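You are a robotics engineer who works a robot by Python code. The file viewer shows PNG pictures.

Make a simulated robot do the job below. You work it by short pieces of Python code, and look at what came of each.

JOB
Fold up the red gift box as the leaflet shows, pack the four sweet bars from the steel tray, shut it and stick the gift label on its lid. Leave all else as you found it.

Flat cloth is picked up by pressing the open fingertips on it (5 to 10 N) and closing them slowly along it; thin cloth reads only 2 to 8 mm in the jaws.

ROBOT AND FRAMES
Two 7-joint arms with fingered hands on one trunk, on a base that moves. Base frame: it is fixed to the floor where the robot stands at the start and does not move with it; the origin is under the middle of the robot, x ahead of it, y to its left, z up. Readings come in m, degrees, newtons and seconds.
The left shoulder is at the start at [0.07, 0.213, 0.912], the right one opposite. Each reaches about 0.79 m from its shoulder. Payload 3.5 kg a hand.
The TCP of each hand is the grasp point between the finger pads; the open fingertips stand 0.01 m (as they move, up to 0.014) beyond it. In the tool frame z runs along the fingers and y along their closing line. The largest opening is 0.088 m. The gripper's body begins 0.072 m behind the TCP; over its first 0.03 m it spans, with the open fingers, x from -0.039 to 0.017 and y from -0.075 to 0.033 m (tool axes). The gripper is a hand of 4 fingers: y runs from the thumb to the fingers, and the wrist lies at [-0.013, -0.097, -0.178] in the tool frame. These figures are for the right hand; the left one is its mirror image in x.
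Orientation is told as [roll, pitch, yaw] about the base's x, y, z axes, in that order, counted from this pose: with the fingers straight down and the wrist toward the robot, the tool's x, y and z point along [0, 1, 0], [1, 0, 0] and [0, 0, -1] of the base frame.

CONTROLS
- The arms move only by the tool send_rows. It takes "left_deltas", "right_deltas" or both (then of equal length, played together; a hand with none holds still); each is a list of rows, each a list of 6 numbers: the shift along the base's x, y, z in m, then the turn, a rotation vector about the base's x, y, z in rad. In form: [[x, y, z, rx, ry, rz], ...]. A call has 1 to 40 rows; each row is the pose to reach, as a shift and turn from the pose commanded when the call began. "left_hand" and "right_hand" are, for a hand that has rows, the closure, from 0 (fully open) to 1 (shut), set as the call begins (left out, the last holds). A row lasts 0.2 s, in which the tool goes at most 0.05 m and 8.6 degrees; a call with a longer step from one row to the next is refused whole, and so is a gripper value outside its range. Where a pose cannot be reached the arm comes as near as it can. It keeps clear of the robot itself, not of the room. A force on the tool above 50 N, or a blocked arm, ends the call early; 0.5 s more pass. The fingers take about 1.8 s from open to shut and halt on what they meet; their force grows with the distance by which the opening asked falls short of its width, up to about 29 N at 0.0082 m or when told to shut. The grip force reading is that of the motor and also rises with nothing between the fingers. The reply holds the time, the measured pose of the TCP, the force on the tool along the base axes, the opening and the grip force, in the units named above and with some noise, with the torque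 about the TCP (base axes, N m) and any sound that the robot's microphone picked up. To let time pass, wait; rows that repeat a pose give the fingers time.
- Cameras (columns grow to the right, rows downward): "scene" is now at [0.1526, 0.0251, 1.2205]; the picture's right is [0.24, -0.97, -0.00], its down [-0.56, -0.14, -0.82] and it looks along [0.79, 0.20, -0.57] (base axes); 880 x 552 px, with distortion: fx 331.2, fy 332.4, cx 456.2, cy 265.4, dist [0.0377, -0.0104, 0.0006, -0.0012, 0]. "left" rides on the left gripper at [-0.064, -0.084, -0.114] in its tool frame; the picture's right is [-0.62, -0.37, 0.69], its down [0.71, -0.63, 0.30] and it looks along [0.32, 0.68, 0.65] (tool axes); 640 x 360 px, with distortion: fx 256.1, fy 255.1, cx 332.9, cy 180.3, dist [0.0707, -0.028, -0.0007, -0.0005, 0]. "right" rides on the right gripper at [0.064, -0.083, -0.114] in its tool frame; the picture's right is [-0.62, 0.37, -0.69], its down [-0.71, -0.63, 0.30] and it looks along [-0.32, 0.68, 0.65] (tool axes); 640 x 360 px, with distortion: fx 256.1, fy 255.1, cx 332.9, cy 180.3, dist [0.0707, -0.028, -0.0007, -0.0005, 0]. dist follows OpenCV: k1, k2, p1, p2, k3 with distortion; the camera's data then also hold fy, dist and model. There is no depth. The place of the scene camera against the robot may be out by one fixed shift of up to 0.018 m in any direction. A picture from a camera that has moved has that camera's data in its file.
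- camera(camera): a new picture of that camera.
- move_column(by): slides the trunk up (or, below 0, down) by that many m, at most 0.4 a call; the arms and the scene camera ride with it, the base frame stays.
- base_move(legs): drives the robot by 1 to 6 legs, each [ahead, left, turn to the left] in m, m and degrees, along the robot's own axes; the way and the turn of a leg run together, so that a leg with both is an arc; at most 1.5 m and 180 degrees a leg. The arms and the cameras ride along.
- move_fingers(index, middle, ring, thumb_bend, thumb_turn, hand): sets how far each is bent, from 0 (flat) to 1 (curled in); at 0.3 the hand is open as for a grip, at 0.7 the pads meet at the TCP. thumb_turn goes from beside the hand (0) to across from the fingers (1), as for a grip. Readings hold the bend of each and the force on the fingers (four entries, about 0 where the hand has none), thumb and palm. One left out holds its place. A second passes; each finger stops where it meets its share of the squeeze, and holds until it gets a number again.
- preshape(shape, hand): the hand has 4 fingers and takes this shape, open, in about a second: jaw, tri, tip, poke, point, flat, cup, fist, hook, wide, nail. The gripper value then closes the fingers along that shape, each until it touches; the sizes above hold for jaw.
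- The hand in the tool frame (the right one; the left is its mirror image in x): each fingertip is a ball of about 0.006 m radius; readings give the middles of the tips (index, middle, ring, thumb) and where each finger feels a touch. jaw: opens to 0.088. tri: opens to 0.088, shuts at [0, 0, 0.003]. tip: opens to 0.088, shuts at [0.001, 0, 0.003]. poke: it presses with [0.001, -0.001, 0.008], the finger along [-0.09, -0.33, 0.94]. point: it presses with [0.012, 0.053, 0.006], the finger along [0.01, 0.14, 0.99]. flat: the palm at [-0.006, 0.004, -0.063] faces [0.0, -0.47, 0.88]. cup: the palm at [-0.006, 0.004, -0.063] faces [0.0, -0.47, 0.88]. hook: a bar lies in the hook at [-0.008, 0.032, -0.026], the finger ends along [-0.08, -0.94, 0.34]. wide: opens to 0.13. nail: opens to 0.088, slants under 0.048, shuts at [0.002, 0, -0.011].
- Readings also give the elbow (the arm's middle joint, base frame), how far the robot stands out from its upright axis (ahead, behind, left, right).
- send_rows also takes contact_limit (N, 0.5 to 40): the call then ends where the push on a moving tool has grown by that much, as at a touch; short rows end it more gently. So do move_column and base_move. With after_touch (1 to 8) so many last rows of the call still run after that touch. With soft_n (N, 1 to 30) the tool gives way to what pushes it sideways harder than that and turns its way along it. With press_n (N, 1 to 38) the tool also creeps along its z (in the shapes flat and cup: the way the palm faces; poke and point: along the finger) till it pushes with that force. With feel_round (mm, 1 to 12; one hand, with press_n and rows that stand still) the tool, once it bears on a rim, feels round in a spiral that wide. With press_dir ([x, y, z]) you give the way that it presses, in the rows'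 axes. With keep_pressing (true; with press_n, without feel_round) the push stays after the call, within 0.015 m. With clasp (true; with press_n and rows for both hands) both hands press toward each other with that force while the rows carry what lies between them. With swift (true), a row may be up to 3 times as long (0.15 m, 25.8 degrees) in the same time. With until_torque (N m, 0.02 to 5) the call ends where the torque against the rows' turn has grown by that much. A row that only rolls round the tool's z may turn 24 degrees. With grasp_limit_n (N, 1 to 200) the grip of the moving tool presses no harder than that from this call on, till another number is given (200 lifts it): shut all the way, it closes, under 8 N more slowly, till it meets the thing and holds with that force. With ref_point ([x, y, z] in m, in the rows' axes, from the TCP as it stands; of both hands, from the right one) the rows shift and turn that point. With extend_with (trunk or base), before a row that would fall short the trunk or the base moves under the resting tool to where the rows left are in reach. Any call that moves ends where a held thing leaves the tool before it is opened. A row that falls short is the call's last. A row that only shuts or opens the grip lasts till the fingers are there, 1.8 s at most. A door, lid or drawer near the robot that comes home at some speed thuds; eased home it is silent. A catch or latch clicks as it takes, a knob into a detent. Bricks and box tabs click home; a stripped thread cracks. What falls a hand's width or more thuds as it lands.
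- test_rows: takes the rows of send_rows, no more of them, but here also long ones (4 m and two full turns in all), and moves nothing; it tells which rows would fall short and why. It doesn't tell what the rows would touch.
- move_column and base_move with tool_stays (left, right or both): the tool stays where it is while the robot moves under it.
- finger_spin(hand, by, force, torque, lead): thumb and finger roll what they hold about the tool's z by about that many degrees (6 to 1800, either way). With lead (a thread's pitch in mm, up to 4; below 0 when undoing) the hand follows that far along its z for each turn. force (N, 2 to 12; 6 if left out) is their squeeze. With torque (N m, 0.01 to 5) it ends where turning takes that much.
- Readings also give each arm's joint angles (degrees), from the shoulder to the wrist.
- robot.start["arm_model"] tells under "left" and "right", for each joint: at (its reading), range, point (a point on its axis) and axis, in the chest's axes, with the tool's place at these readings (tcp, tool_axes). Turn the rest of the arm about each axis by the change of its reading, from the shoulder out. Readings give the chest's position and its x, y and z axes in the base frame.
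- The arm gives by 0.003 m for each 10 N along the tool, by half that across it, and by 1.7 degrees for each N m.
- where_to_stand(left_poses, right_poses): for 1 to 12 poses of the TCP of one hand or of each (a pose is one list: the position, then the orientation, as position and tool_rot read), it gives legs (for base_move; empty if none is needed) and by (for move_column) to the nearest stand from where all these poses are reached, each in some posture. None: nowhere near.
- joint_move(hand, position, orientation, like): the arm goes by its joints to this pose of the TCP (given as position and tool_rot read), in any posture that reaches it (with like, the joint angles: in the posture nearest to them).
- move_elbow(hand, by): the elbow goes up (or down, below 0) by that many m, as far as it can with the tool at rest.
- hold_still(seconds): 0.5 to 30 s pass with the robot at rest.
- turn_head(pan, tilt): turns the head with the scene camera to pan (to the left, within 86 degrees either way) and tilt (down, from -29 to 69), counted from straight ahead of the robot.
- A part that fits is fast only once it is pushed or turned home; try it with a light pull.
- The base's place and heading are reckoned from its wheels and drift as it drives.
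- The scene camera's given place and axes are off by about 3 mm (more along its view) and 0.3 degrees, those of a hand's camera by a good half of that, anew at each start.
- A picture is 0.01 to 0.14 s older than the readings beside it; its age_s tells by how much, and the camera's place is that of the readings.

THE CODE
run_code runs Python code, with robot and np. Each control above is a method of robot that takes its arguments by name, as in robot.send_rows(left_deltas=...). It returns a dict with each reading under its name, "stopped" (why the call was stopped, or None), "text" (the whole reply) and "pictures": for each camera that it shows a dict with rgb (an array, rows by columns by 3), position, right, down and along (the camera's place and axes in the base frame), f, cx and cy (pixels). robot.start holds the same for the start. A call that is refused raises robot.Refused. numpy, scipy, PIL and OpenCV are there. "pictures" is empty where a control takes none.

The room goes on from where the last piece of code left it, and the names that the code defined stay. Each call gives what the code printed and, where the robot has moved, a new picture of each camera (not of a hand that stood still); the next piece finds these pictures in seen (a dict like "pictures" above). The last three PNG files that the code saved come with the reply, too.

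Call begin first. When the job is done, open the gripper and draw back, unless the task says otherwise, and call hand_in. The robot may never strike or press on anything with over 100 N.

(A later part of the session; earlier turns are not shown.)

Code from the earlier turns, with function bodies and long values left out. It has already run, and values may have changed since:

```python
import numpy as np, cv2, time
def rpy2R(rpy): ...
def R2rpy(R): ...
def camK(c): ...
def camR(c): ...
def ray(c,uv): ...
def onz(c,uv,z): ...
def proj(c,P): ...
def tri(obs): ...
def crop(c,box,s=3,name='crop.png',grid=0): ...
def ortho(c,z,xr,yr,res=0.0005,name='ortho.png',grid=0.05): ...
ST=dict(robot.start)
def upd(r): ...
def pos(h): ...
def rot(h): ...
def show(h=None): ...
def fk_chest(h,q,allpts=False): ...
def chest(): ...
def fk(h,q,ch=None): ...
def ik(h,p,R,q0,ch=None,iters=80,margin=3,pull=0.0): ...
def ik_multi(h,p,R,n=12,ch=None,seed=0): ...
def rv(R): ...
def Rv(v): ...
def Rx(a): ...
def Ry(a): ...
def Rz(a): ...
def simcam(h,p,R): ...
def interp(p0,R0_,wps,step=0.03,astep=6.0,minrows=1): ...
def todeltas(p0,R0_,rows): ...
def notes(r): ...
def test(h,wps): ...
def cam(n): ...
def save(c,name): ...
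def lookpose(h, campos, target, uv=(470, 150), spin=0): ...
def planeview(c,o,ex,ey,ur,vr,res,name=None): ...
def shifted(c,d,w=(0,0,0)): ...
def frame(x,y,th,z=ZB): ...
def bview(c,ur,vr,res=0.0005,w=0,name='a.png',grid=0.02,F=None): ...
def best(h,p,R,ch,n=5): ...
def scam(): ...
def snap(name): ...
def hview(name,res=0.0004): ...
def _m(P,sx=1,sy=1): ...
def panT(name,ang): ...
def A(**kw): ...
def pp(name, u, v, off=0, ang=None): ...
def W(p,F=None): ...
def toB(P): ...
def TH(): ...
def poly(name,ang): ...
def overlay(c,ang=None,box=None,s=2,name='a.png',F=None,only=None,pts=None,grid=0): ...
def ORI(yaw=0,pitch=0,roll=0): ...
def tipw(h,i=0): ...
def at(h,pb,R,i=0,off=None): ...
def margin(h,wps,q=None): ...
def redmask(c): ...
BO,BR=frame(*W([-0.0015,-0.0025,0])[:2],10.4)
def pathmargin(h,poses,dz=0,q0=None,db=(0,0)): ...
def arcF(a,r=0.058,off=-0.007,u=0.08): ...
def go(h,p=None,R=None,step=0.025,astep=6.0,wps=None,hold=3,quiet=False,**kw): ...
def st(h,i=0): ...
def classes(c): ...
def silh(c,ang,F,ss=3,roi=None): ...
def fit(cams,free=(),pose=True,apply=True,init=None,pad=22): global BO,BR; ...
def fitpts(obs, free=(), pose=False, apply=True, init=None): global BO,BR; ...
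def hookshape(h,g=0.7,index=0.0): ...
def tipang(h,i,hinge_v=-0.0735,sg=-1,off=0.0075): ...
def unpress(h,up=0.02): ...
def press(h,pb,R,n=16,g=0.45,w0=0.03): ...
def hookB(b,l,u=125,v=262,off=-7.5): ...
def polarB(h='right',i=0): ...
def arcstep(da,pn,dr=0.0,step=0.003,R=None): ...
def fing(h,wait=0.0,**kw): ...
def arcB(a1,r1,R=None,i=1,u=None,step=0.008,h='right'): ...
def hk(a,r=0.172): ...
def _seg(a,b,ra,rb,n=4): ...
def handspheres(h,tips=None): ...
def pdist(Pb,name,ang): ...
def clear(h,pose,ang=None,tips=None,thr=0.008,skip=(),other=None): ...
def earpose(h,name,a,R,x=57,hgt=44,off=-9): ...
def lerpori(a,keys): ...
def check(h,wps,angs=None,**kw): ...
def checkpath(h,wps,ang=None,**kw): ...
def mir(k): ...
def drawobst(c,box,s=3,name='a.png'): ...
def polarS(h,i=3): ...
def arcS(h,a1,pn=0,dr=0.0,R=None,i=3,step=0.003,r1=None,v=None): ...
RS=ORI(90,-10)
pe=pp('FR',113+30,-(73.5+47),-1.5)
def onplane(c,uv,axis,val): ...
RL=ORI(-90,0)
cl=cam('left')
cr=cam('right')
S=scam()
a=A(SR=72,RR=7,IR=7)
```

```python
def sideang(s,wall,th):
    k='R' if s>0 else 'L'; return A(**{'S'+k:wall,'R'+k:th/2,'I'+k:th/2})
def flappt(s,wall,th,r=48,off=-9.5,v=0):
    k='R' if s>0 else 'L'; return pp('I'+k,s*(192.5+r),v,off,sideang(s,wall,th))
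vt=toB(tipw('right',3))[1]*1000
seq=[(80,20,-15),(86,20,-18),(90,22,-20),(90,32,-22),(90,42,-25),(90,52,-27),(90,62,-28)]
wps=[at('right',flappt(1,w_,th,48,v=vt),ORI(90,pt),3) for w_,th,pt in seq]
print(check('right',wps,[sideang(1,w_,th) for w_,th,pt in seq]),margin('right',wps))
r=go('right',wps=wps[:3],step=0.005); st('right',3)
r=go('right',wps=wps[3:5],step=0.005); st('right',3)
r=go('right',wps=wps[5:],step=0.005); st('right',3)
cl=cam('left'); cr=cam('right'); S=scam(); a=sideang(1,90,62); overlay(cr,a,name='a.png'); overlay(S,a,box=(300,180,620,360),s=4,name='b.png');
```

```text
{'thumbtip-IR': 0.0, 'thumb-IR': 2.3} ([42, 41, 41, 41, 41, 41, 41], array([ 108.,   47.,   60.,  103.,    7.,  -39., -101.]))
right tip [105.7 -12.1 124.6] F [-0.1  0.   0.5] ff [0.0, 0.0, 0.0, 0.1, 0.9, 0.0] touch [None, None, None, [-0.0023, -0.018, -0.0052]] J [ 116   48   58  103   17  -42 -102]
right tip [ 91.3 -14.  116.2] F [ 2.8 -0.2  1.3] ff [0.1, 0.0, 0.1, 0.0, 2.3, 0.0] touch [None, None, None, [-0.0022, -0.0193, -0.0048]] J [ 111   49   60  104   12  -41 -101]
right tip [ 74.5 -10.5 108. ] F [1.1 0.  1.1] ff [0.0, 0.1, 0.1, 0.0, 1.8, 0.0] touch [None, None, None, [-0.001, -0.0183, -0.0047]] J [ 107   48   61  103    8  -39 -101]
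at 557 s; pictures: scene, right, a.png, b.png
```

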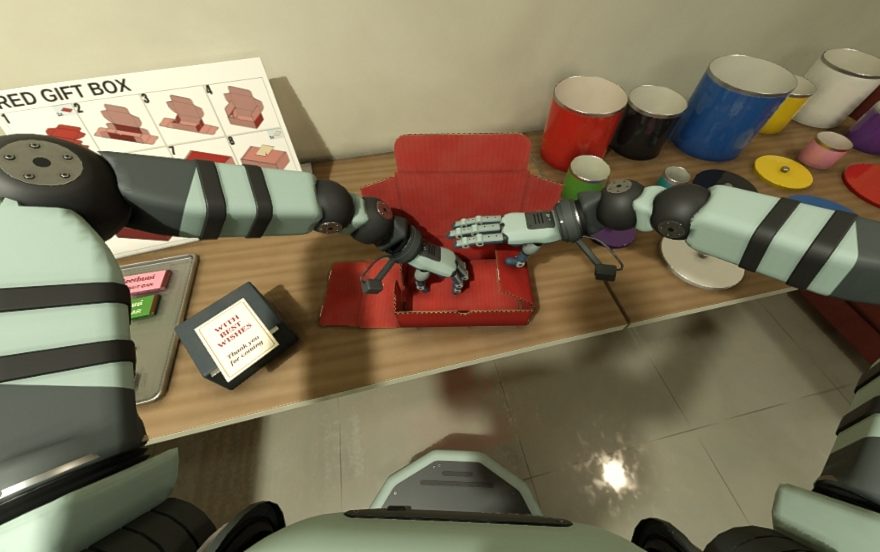

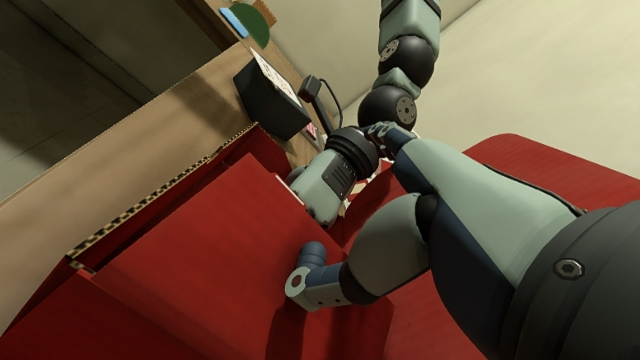

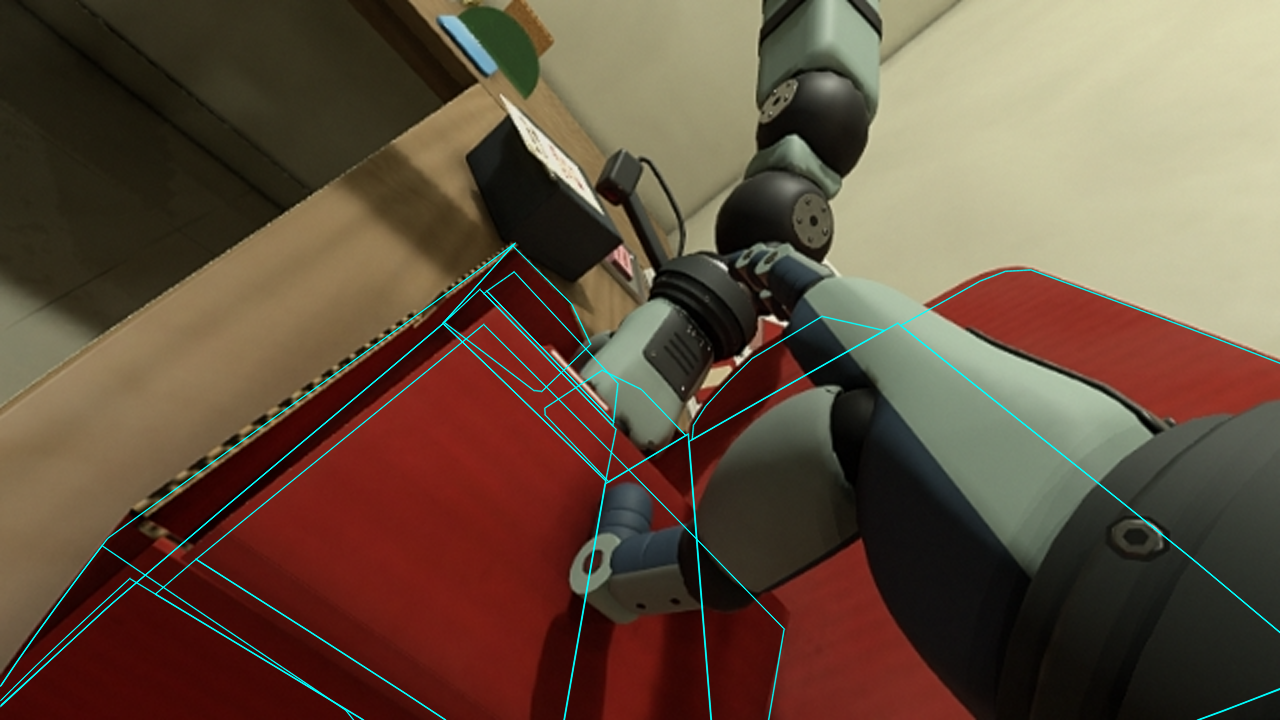

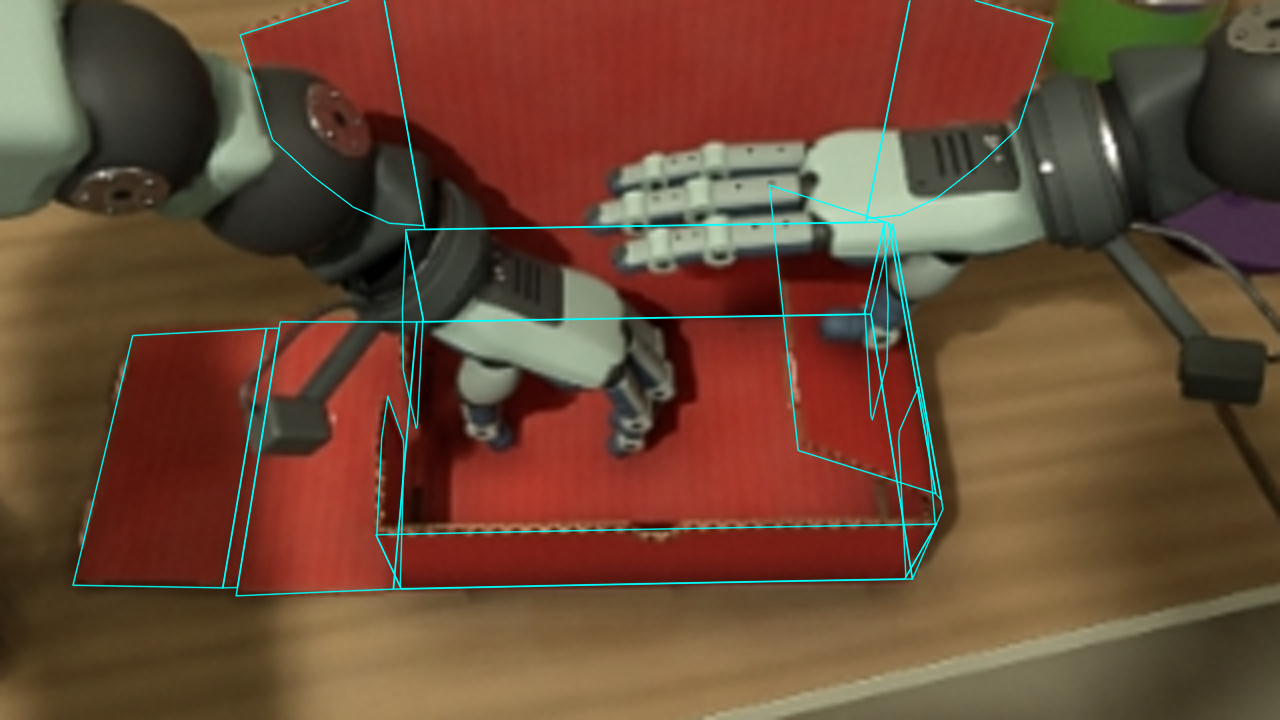

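```python
seq=[(90,45,-25),(90,25,-22),(80,12,-20),(68,10,-20),(56,8,-20),(44,5,-20)]
wps=[at('right',flappt(1,w_,th,48,v=vt),ORI(90,pt),3) for w_,th,pt in seq]
r=go('right',wps=wps,step=0.008); st('right',3)
r=go('right',pos('right')+BR@[0.04,0,0.06],step=0.015)
upd(robot.preshape(shape='jaw',hand='right'))
cl=cam('left'); cr=cam('right'); S=scam(); fit([S,cr],['SR','RR'],pose=False,init=dict(SR=55,RR=8,IR=8)); overlay(cr,name='a.png'); overlay(S,box=(300,180,620,360),s=4,name='b.png');
```

```text
right tip [208.7 -14.8  82.6] F [0.1 0.4 0.7] ff [0.6, 0.0, 0.0, 0.0, 0.1, 0.1] touch [[0.015, 0.0488, -0.0439], None, None, None] J [ 117   57   48   97   19  -53 -116]
fit: shift(box mm) [0. 0.] turn 0 {'SR': np.float64(63.6), 'RR': np.float64(12.6)} cost 600.0
at 565 s; pictures: scene, right, a.png, b.png
```

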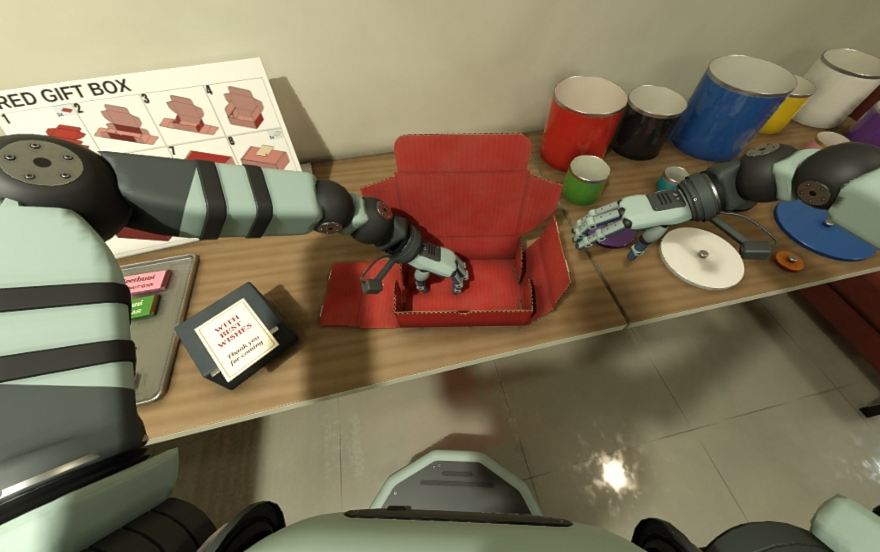

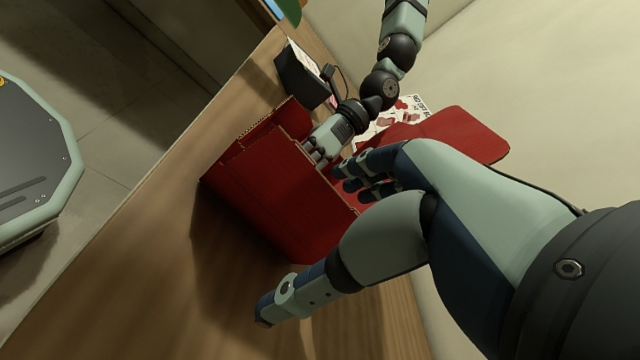

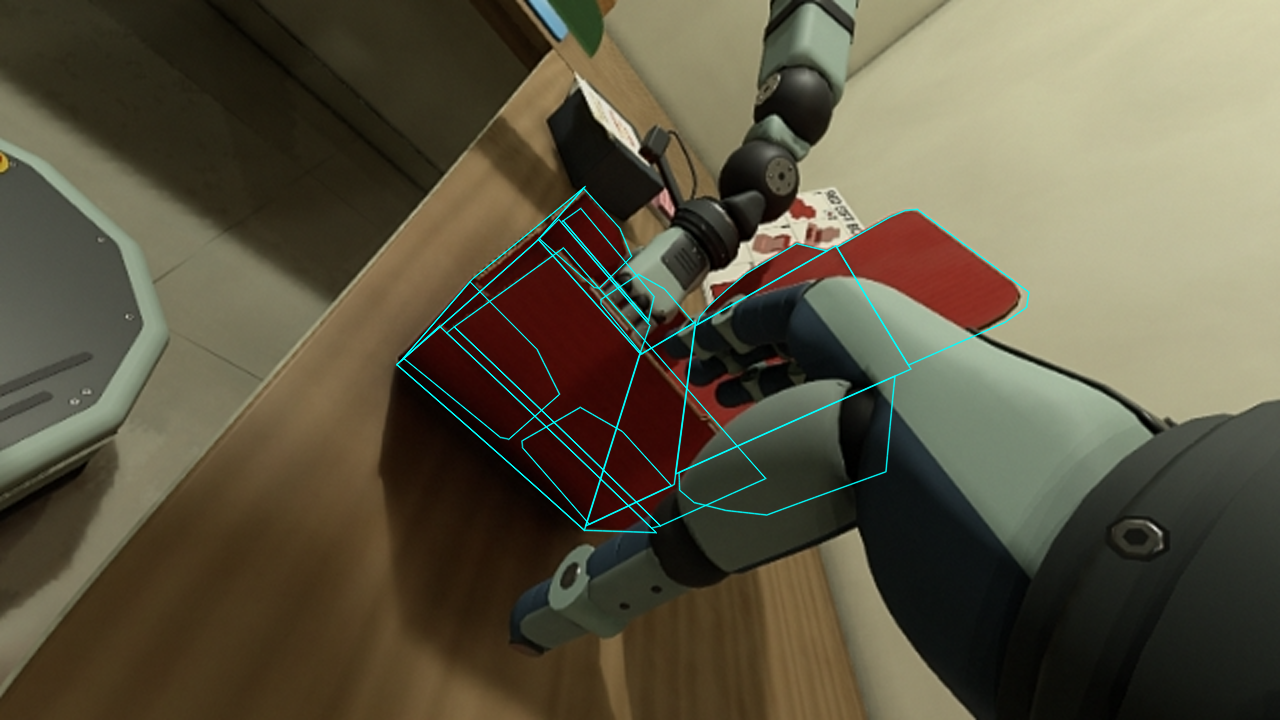

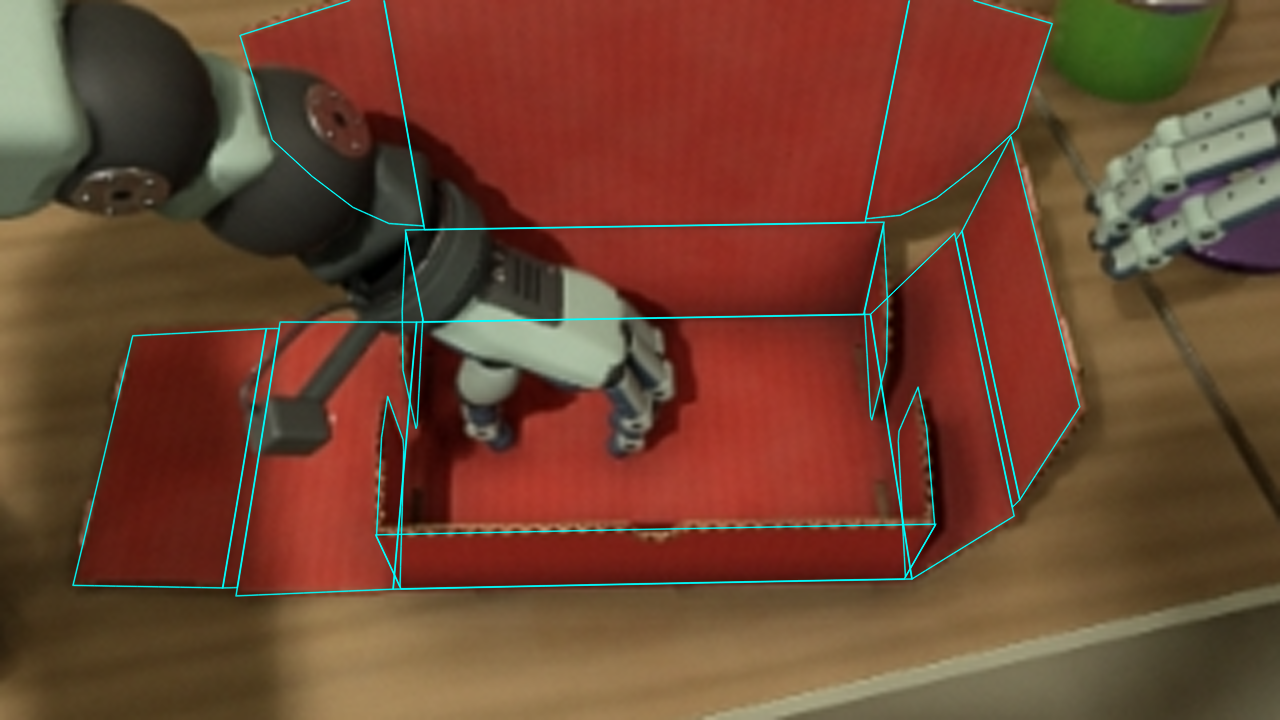

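```python
def pinchpose(s,fp,tp,v=-0.009):
    fp=np.array([abs(fp[0]),fp[2]]); tp=np.array(tp,float); d=fp-tp; D=np.linalg.norm(d)
    pitch=-np.degrees(np.arctan2(d[1],-d[0])); R=ORI(90*s,pitch); m=(fp+tp)/2
    g=float(np.clip((0.100-D)/0.087,0,1))
    return (W([s*m[0],v,m[1]])-R@[0,0,0.0025],R),g,pitch
def jawtips(h,g):
    y=0.05-0.0435*g; t=np.array([[0.005,y-0.0005,0.003],[-0.009,y,0.003],[-0.023,y+0.001,0],[0,-y,0.002]])
    return t*([1,1,1] if h=='right' else [-1,1,1])
def rollplan(s):
    h='right' if s>0 else 'left'; plan=[]
    for w_,th in ((50,18),(62,20),(75,20),(88,22),(90,35),(90,48)):
        fp=flappt(s,w_,th,48,-9); tp=np.array([abs(fp[0]),fp[2]])+0.078*np.array([np.cos(np.radians(52)),-np.sin(np.radians(52))])
        plan.append(pinchpose(s,fp,tp)+(sideang(s,max(w_,62),th),))
    for th,r_,wt in ((58,48,52),(70,47,52),(82,46,52),(94,45,51),(106,44,50),(118,43,48),(130,42,46),(142,41,43),(154,40,40),(164,40,38),(172,40,36),(180,40,35)):
        plan.append(pinchpose(s,flappt(s,90,th,r_,-9),(0.1245,wt/1000))+(sideang(s,90,th),))
    return plan
plan=rollplan(1); q=None
for P,g,pt,a in plan:
    m,q=pathmargin('right',[P],0,q)
    print(round(a['SR']),round(a['RR']*2),np.round(toB(P[0])*1000),round(g,2),round(pt),m,clear('right',P,a,jawtips('right',g),thr=0.004))
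```

```text
62 18 [217.  -9.  71.] 0.25 -52 37 {}
62 20 [193.  -9.  85.] 0.25 -52 42 {'ring-IR': 3.7, 'middle-IR': 3.8, 'indextip-IR': 0.0, 'middletip-IR': -0.3, 'ringtip-IR': 1.0}
75 20 [166.  -9.  93.] 0.25 -52 47 {'middletip-IR': -0.4, 'ringtip-IR': 1.6, 'indextip-IR': -0.1}
88 22 [136.  -9.  95.] 0.25 -52 52 {'middletip-IR': -0.5, 'ringtip-IR': 2.1, 'indextip-IR': -0.3}
90 35 [120.  -9.  91.] 0.25 -52 53 {'middletip-IR': -0.5, 'ringtip-IR': 2.4, 'indextip-IR': -0.5}
90 48 [110.  -9.  85.] 0.25 -52 53 {'middletip-IR': -0.5, 'ringtip-IR': 2.6, 'indextip-IR': -0.6}
90 58 [103.  -9.  82.] 0.31 -50 52 {'thumbtip-FR': -2.5, 'thumbtip-SR': -1.1, 'middletip-IR': -0.5, 'ringtip-IR': 2.7, 'indextip-IR': -0.6}
90 70 [100.  -9.  78.] 0.33 -42 49 {'thumbtip-FR': -2.5, 'thumbtip-SR': -1.2, 'middletip-IR': -0.5, 'ringtip-IR': 2.7, 'indextip-IR': -0.7}
90 82 [98. -9. 73.] 0.37 -34 47 {'thumbtip-FR': -2.6, 'thumbtip-SR': -1.2, 'middletip-IR': -0.5, 'ringtip-IR': 2.7, 'indextip-IR': -0.7}
90 94 [96. -9. 68.] 0.4 -26 45 {'thumbtip-FR': -2.7, 'thumbtip-SR': -1.3, 'middletip-IR': -0.4, 'ringtip-IR': 2.7, 'indextip-IR': -0.7}
90 106 [96. -9. 62.] 0.44 -19 44 {'thumbtip-FR': -2.7, 'thumbtip-SR': -1.3, 'middletip-IR': -0.4, 'ringtip-IR': 2.6, 'indextip-IR': -0.7}
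90 118 [97. -9. 57.] 0.49 -13 43 {'thumbtip-FR': -2.8, 'thumbtip-SR': -1.4, 'middletip-IR': -0.4, 'ringtip-IR': 2.5, 'indextip-IR': -0.7}
90 130 [99. -9. 52.] 0.55 -7 43 {'thumbtip-FR': -2.8, 'thumbtip-SR': -1.4, 'middletip-IR': -0.3, 'ringtip-IR': 2.4, 'indextip-IR': -0.7}
90 142 [101.  -9.  46.] 0.61 -2 43 {'thumbtip-FR': -2.8, 'thumbtip-SR': -1.5, 'middletip-IR': -0.3, 'ringtip-IR': 2.3, 'indextip-IR': -0.7}
90 154 [104.  -9.  42.] 0.69 1 43 {'thumbtip-FR': -2.8, 'thumbtip-SR': -1.5, 'middletip-IR': -0.2, 'ringtip-IR': 2.0, 'indextip-IR': -0.7}
90 164 [107.  -9.  39.] 0.76 6 43 {'thumbtip-FR': -2.9, 'thumb-FR': 4.0, 'thumbtip-SR': -1.6, 'middletip-IR': -0.2, 'ringtip-IR': 1.9, 'indextip-IR': -0.7}
90 172 [110.  -9.  36.] 0.81 9 43 {'thumbtip-FR': -2.9, 'thumbtip-SR': -1.6, 'middletip-IR': -0.1, 'ringtip-IR': 1.7, 'indextip-IR': -0.6}
90 180 [112.  -9.  35.] 0.87 13 44 {'thumbtip-FR': -2.9, 'thumb-FR': 3.7, 'ringtip-BR': 2.2, 'middletip-BR': 1.3, 'thumbtip-SR': -1.6, 'middletip-IR': -0.1, 'ringtip-IR': 1.5, 'indextip-IR': -0.6}
at 565 s; pictures: none, as the robot has not moved
```

```python
def rep(h):
    print('mid',np.round(toB(tipw(h,1))*1000,1),'thumb',np.round(toB(tipw(h,3))*1000,1),'w',ST[h+'_gripper_width'],'ff',ST[h+'_finger forces'],'F',np.round(np.array(ST[h+'_ft_force'])@BR,1))
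go('right',right_hand=0.25)
P=plan[0][0]; pre=(P[0]+BR@[0.02,0,0.03],P[1]); print(checkpath('right',[pre,P]))
r=go('right',wps=[pre,P],step=0.015); rep('right')
r=go('right',wps=[p[0] for p in plan[1:4]],step=0.006); rep('right')
r=go('right',wps=[p[0] for p in plan[4:6]],step=0.005); rep('right')
r=go('right',wps=[plan[6][0]],step=0.004,right_hand=plan[6][1]); rep('right')
r=go('right',wps=[plan[7][0]],step=0.004,astep=3); rep('right')
r=go('right',wps=[plan[8][0]],step=0.004,astep=3,right_hand=0.37); rep('right')
cl=cam('left'); cr=cam('right'); S=scam(); a=plan[8][3]; overlay(cr,a,name='a.png'); overlay(S,a,box=(300,180,620,360),s=4,name='b.png');
```

```text
({}, [48, 44, 39, 34, 37])
mid [191.8   0.7  98.3] thumb [240.7  -8.5  36.5] w 0.0641 ff [0.1, 0.0, 0.1, 0.0, 0.0, 0.0] F [-1.4 -0.5  0.6]
mid [109.1   1.  126.2] thumb [157.7  -8.7  64.2] w 0.0637 ff [0.4, 0.0, 0.0, 0.0, 0.0, 0.0] F [ 1.   0.3 -0.2]
mid [ 83.3   0.  110.9] thumb [132.4  -9.6  50.7] w 0.064 ff [0.1, 1.6, 0.1, 0.0, 0.0, 0.0] F [ 0.8 -0.1 -0.1]
mid [ 79.4  -0.9 108.4] thumb [125.8  -9.9  52.1] w 0.0623 ff [0.0, 1.5, 0.0, 0.0, 0.0, 0.0] F [1.1 0.1 0.4]
mid [ 69.5   2.  100.5] thumb [123.6  -7.4  50.3] w 0.0631 ff [0.0, 2.0, 0.0, 0.0, 0.0, 0.1] F [2.2 1.5 0.8]
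mid [67.1 -0.5 90.1] thumb [124.4  -9.7  51.9] w 0.055 ff [0.1, 1.5, 0.0, 0.0, 0.0, 0.0] F [ 1.5 -0.3  0.6]
at 579 s; pictures: scene, right, a.png, b.png
```

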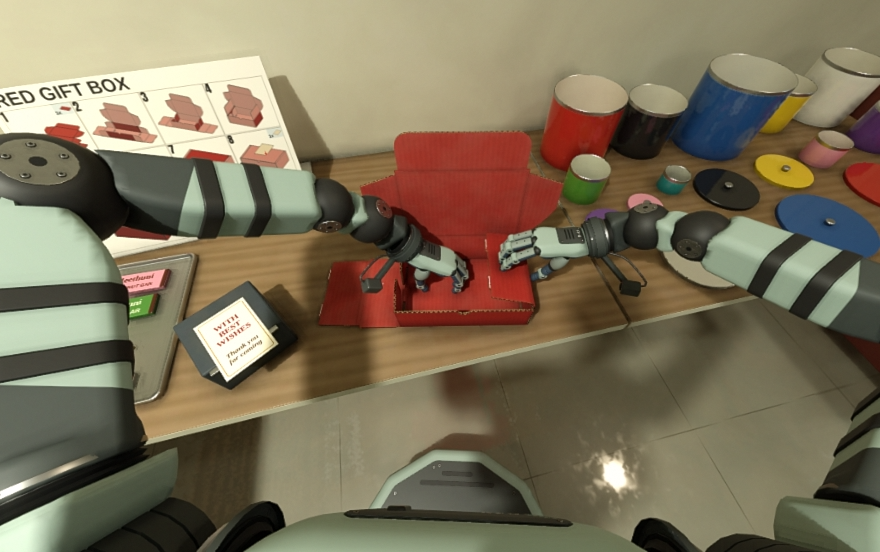

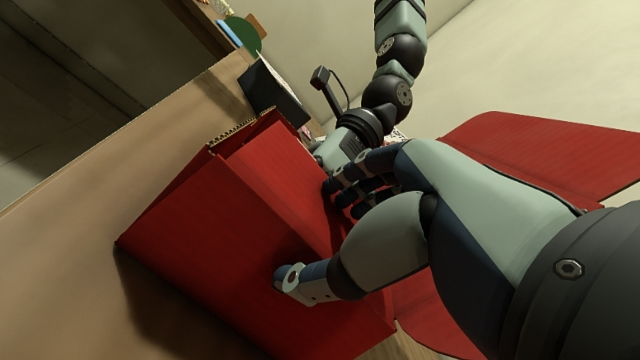

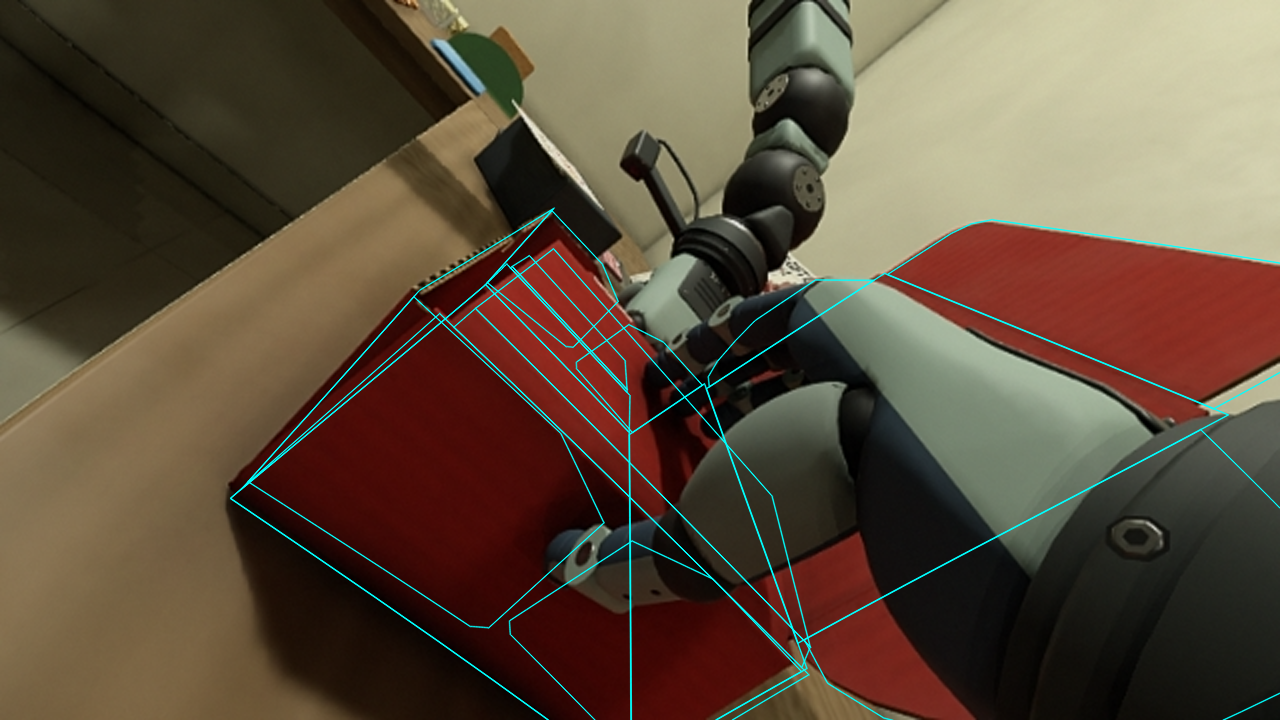

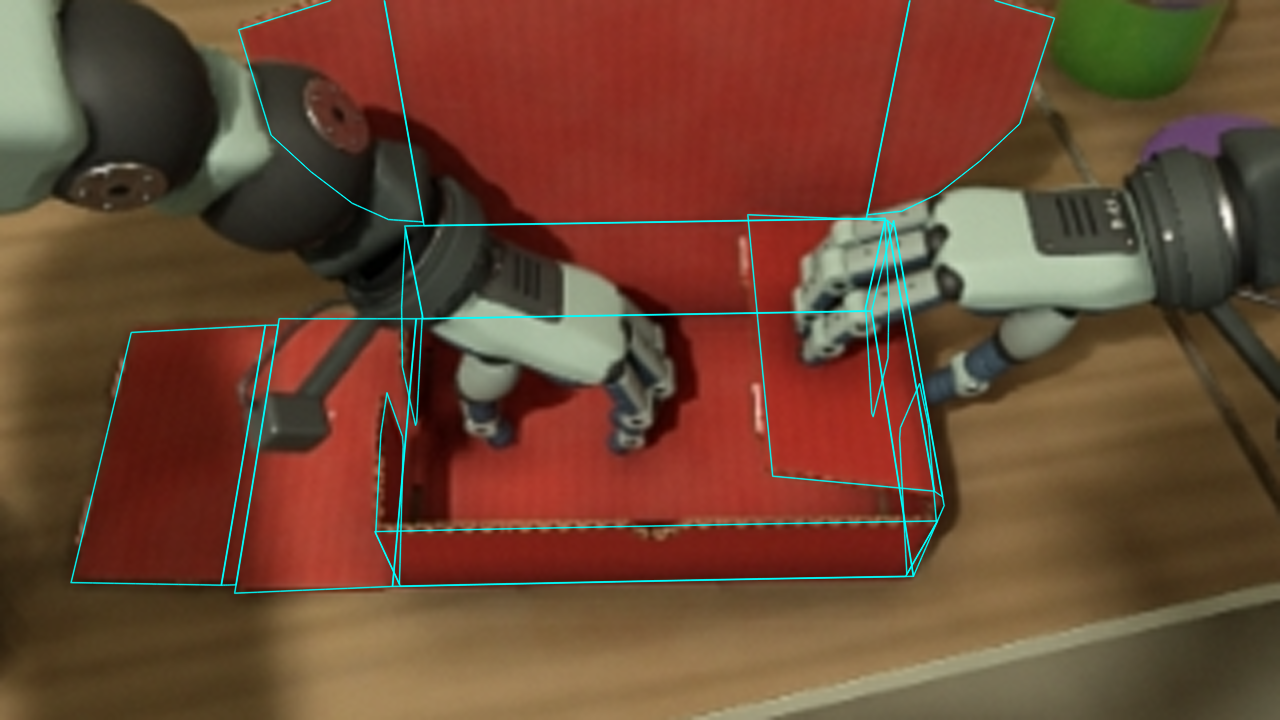

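```python
for j in range(9,15):
    r=go('right',wps=[(plan[j][0][0]+BR@[-0.001,0,0],plan[j][0][1])],step=0.003,astep=2.5,right_hand=plan[j][1]); print(round(plan[j][3]['RR']*2),end=' '); rep('right')
cl=cam('left'); cr=cam('right'); S=scam(); a=plan[14][3]; overlay(cl,a,name='a.png',box=(160,0,480,200),s=4); overlay(S,a,box=(300,180,620,360),s=4,name='b.png');
```

```text
94 mid [65.7  1.5 77.3] thumb [124.5  -7.8  49.7] w 0.0532 ff [0.1, 2.1, 0.0, 0.0, 0.1, 0.0] F [-0.4 -0.2  2.2]
106 mid [64.3 -1.7 69.3] thumb [123.4 -10.4  49.3] w 0.0495 ff [0.0, 1.6, 0.0, 0.1, 0.1, 0.0] F [ 0.1 -0.1  1.4]
118 mid [67.  -0.4 60.6] thumb [124.2  -7.9  47.5] w 0.0454 ff [0.1, 1.8, 0.1, 0.0, 0.0, 0.0] F [0.2 0.3 2. ]
130 mid [73.2 -0.4 52.6] thumb [124.   -9.8  45.8] w 0.0393 ff [0.2, 1.8, 0.1, 0.0, 0.1, 0.0] F [-1.8 -0.4  2.2]
142 mid [75.5 -0.2 45.5] thumb [120.4  -9.6  44.8] w 0.0326 ff [1.0, 1.2, 0.4, 0.0, 1.6, 0.0] F [0.5 0.1 3. ]
154 mid [85.  -0.  37.4] thumb [122.7  -8.   39.3] w 0.0256 ff [1.6, 0.8, 0.0, 0.0, 0.3, 0.1] F [-1.  -1.1  2. ]
at 588 s; pictures: scene, right, a.png, b.png
```

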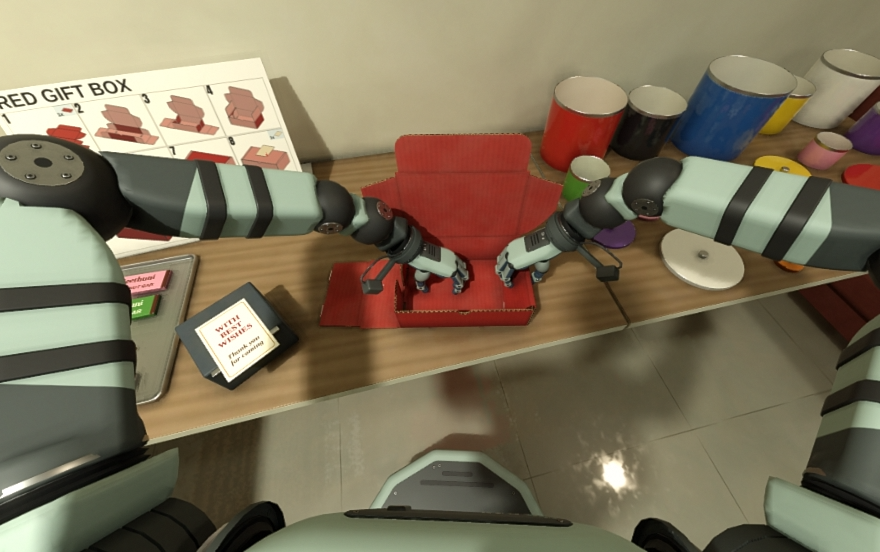

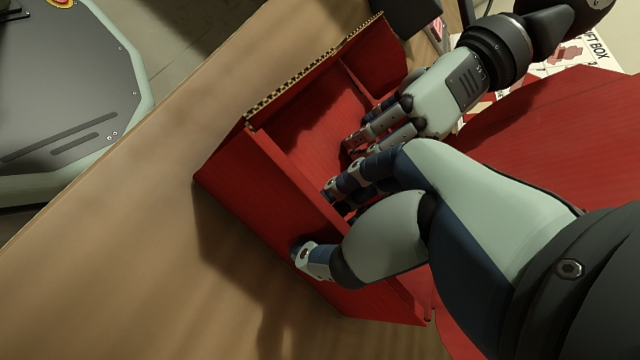

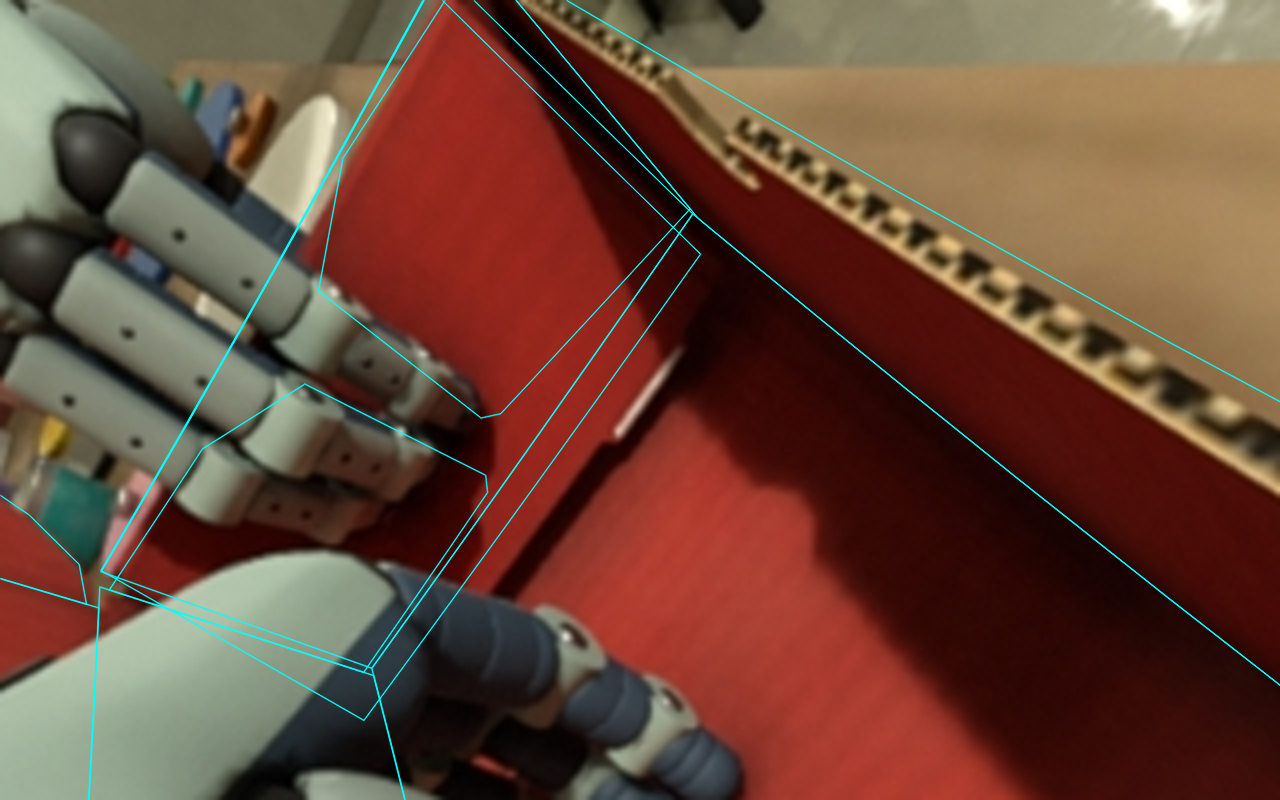

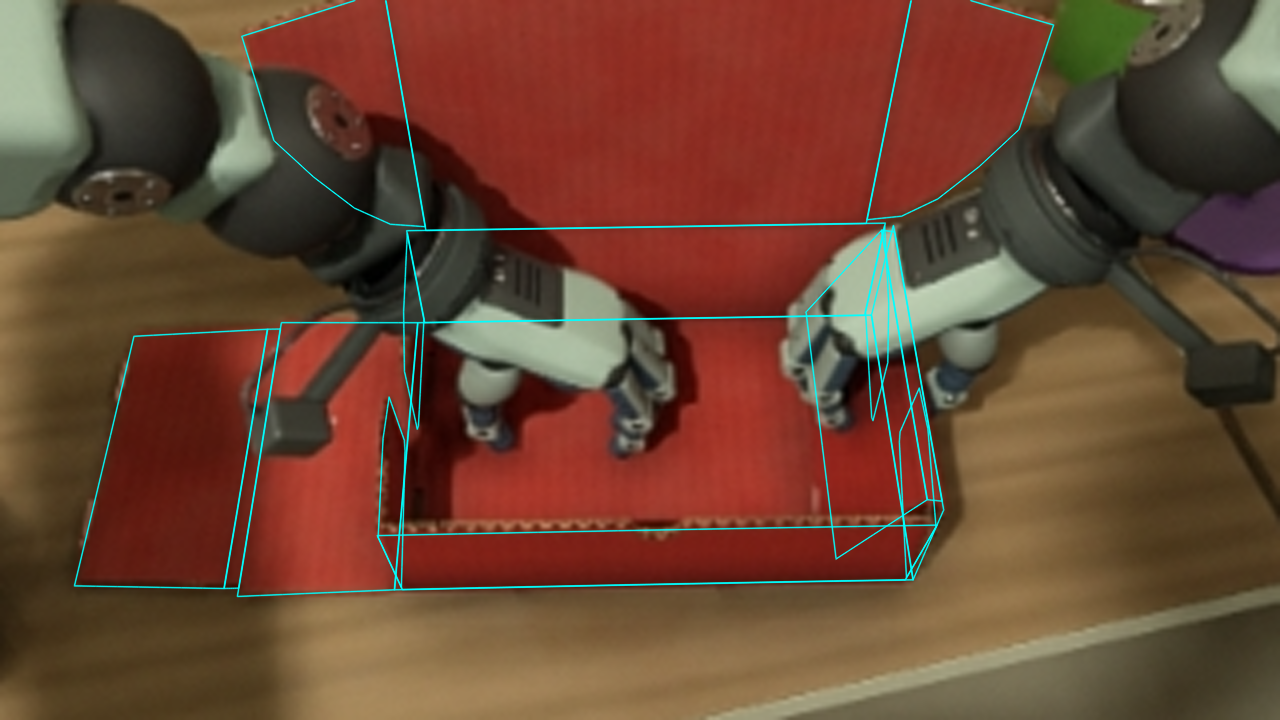

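```python
for j in range(15,18):
    r=go('right',wps=[(plan[j][0][0]+BR@[-0.0005,0,0],plan[j][0][1])],step=0.002,astep=2.0,right_hand=plan[j][1]); print(round(plan[j][3]['RR']*2),end=' '); rep('right')
cl=cam('left'); crop(cl,(160,0,480,200),4,'a.png'); st('left')
```

```text
164 mid [91.5 -0.4 34.5] thumb [122.4 -10.1  38.6] w 0.0201 ff [2.2, 1.3, 0.0, 0.1, 1.7, 0.0] F [-1.1  0.9  2.5]
172 mid [90.1 -0.5 31.7] thumb [120.7 -10.   36.6] w 0.0193 ff [7.6, 5.5, 1.5, 0.0, 10.9, 0.0] F [-3.1 -2.2  6.6]
180 mid [91.9  0.5 32.6] thumb [121.4  -9.   39.1] w 0.0174 ff [15.3, 13.8, 3.1, 0.0, 18.8, 0.0] F [-11.2  -2.    8.6]
left tip [-12.9  -7.6   5.3] F [ 3.2  0.3 15.4] ff [2.7, 3.0, 0.0, 0.0, 9.0, 0.0] touch [[-0.0083, 0.031, 0.0103], [0.0074, 0.0302, 0.0099], None, [-0.0032, -0.0314, 0.0089]] J [115  27  45 103  14 -21 -93]
at 592 s; pictures: scene, right, a.png
```

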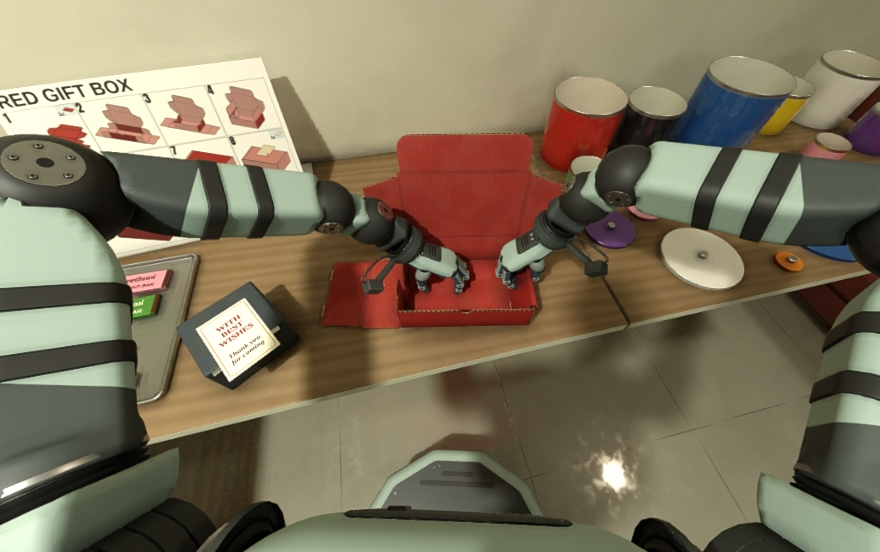

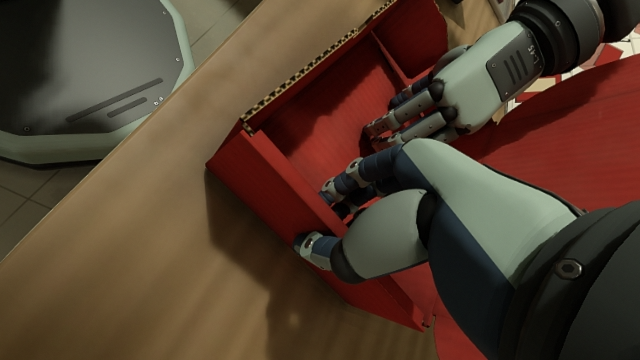

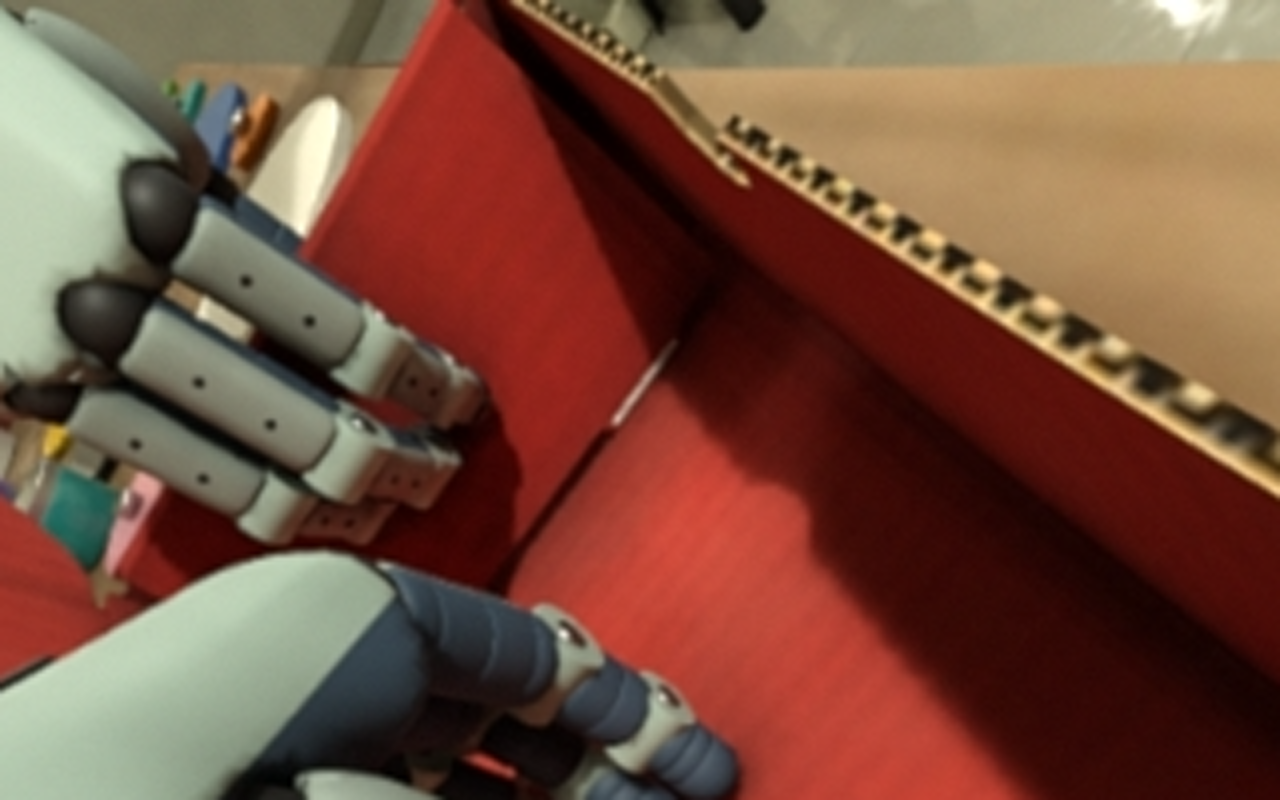

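```python
def ppose(s,u,w,pitch,v=-0.009): R=ORI(90*s,pitch); return (W([s*u,v,w]),R)
r=go('right',*ppose(1,0.105,0.040,6),step=0.002,astep=2,right_hand=0.68); rep('right')
r=go('right',*ppose(1,0.103,0.033,5),step=0.002,astep=2,right_hand=0.62); rep('right')
print(clear('right',ppose(1,0.102,0.023,3),sideang(1,90,156),thr=0.006))
r=go('right',*ppose(1,0.102,0.024,3),step=0.002,astep=2); rep('right')
cl=cam('left'); crop(cl,(160,0,480,200),4,'a.png'); st('left')
```

```text
mid [90.7  0.6 30.5] thumb [130.3  -8.9  36.6] w 0.0295 ff [0.8, 0.8, 0.3, 0.1, 0.0, 0.0] F [-1.2 -0.   0.1]
mid [80.4 -1.2 27.4] thumb [126.9 -10.7  32.5] w 0.0351 ff [0.6, 0.4, 0.1, 0.1, 0.0, 0.1] F [-1.7  0.4  0. ]
{'thumbtip-FR': -1.3, 'thumb-FR': 3.2, 'thumbtip-SR': -0.1, 'thumb-SR': 4.6, 'middletip-IR': -1.8, 'ringtip-IR': -0.3, 'indextip-IR': -2.3}
mid [79.5  0.4 19.7] thumb [126.3  -8.6  23.2] w 0.0343 ff [0.7, 0.1, 0.0, 0.1, 0.0, 0.0] F [-1.3 -0.4  1.4]
left tip [-14.9  -7.6   6.5] F [ 0.2 -0.6 15.2] ff [4.5, 3.0, 0.0, 0.0, 8.2, 0.0] touch [[-0.0081, 0.0308, 0.0104], [0.0068, 0.0296, 0.0103], None, [-0.0043, -0.0323, 0.0086]] J [115  27  45 103  14 -21 -93]
at 600 s; pictures: scene, right, a.png
```

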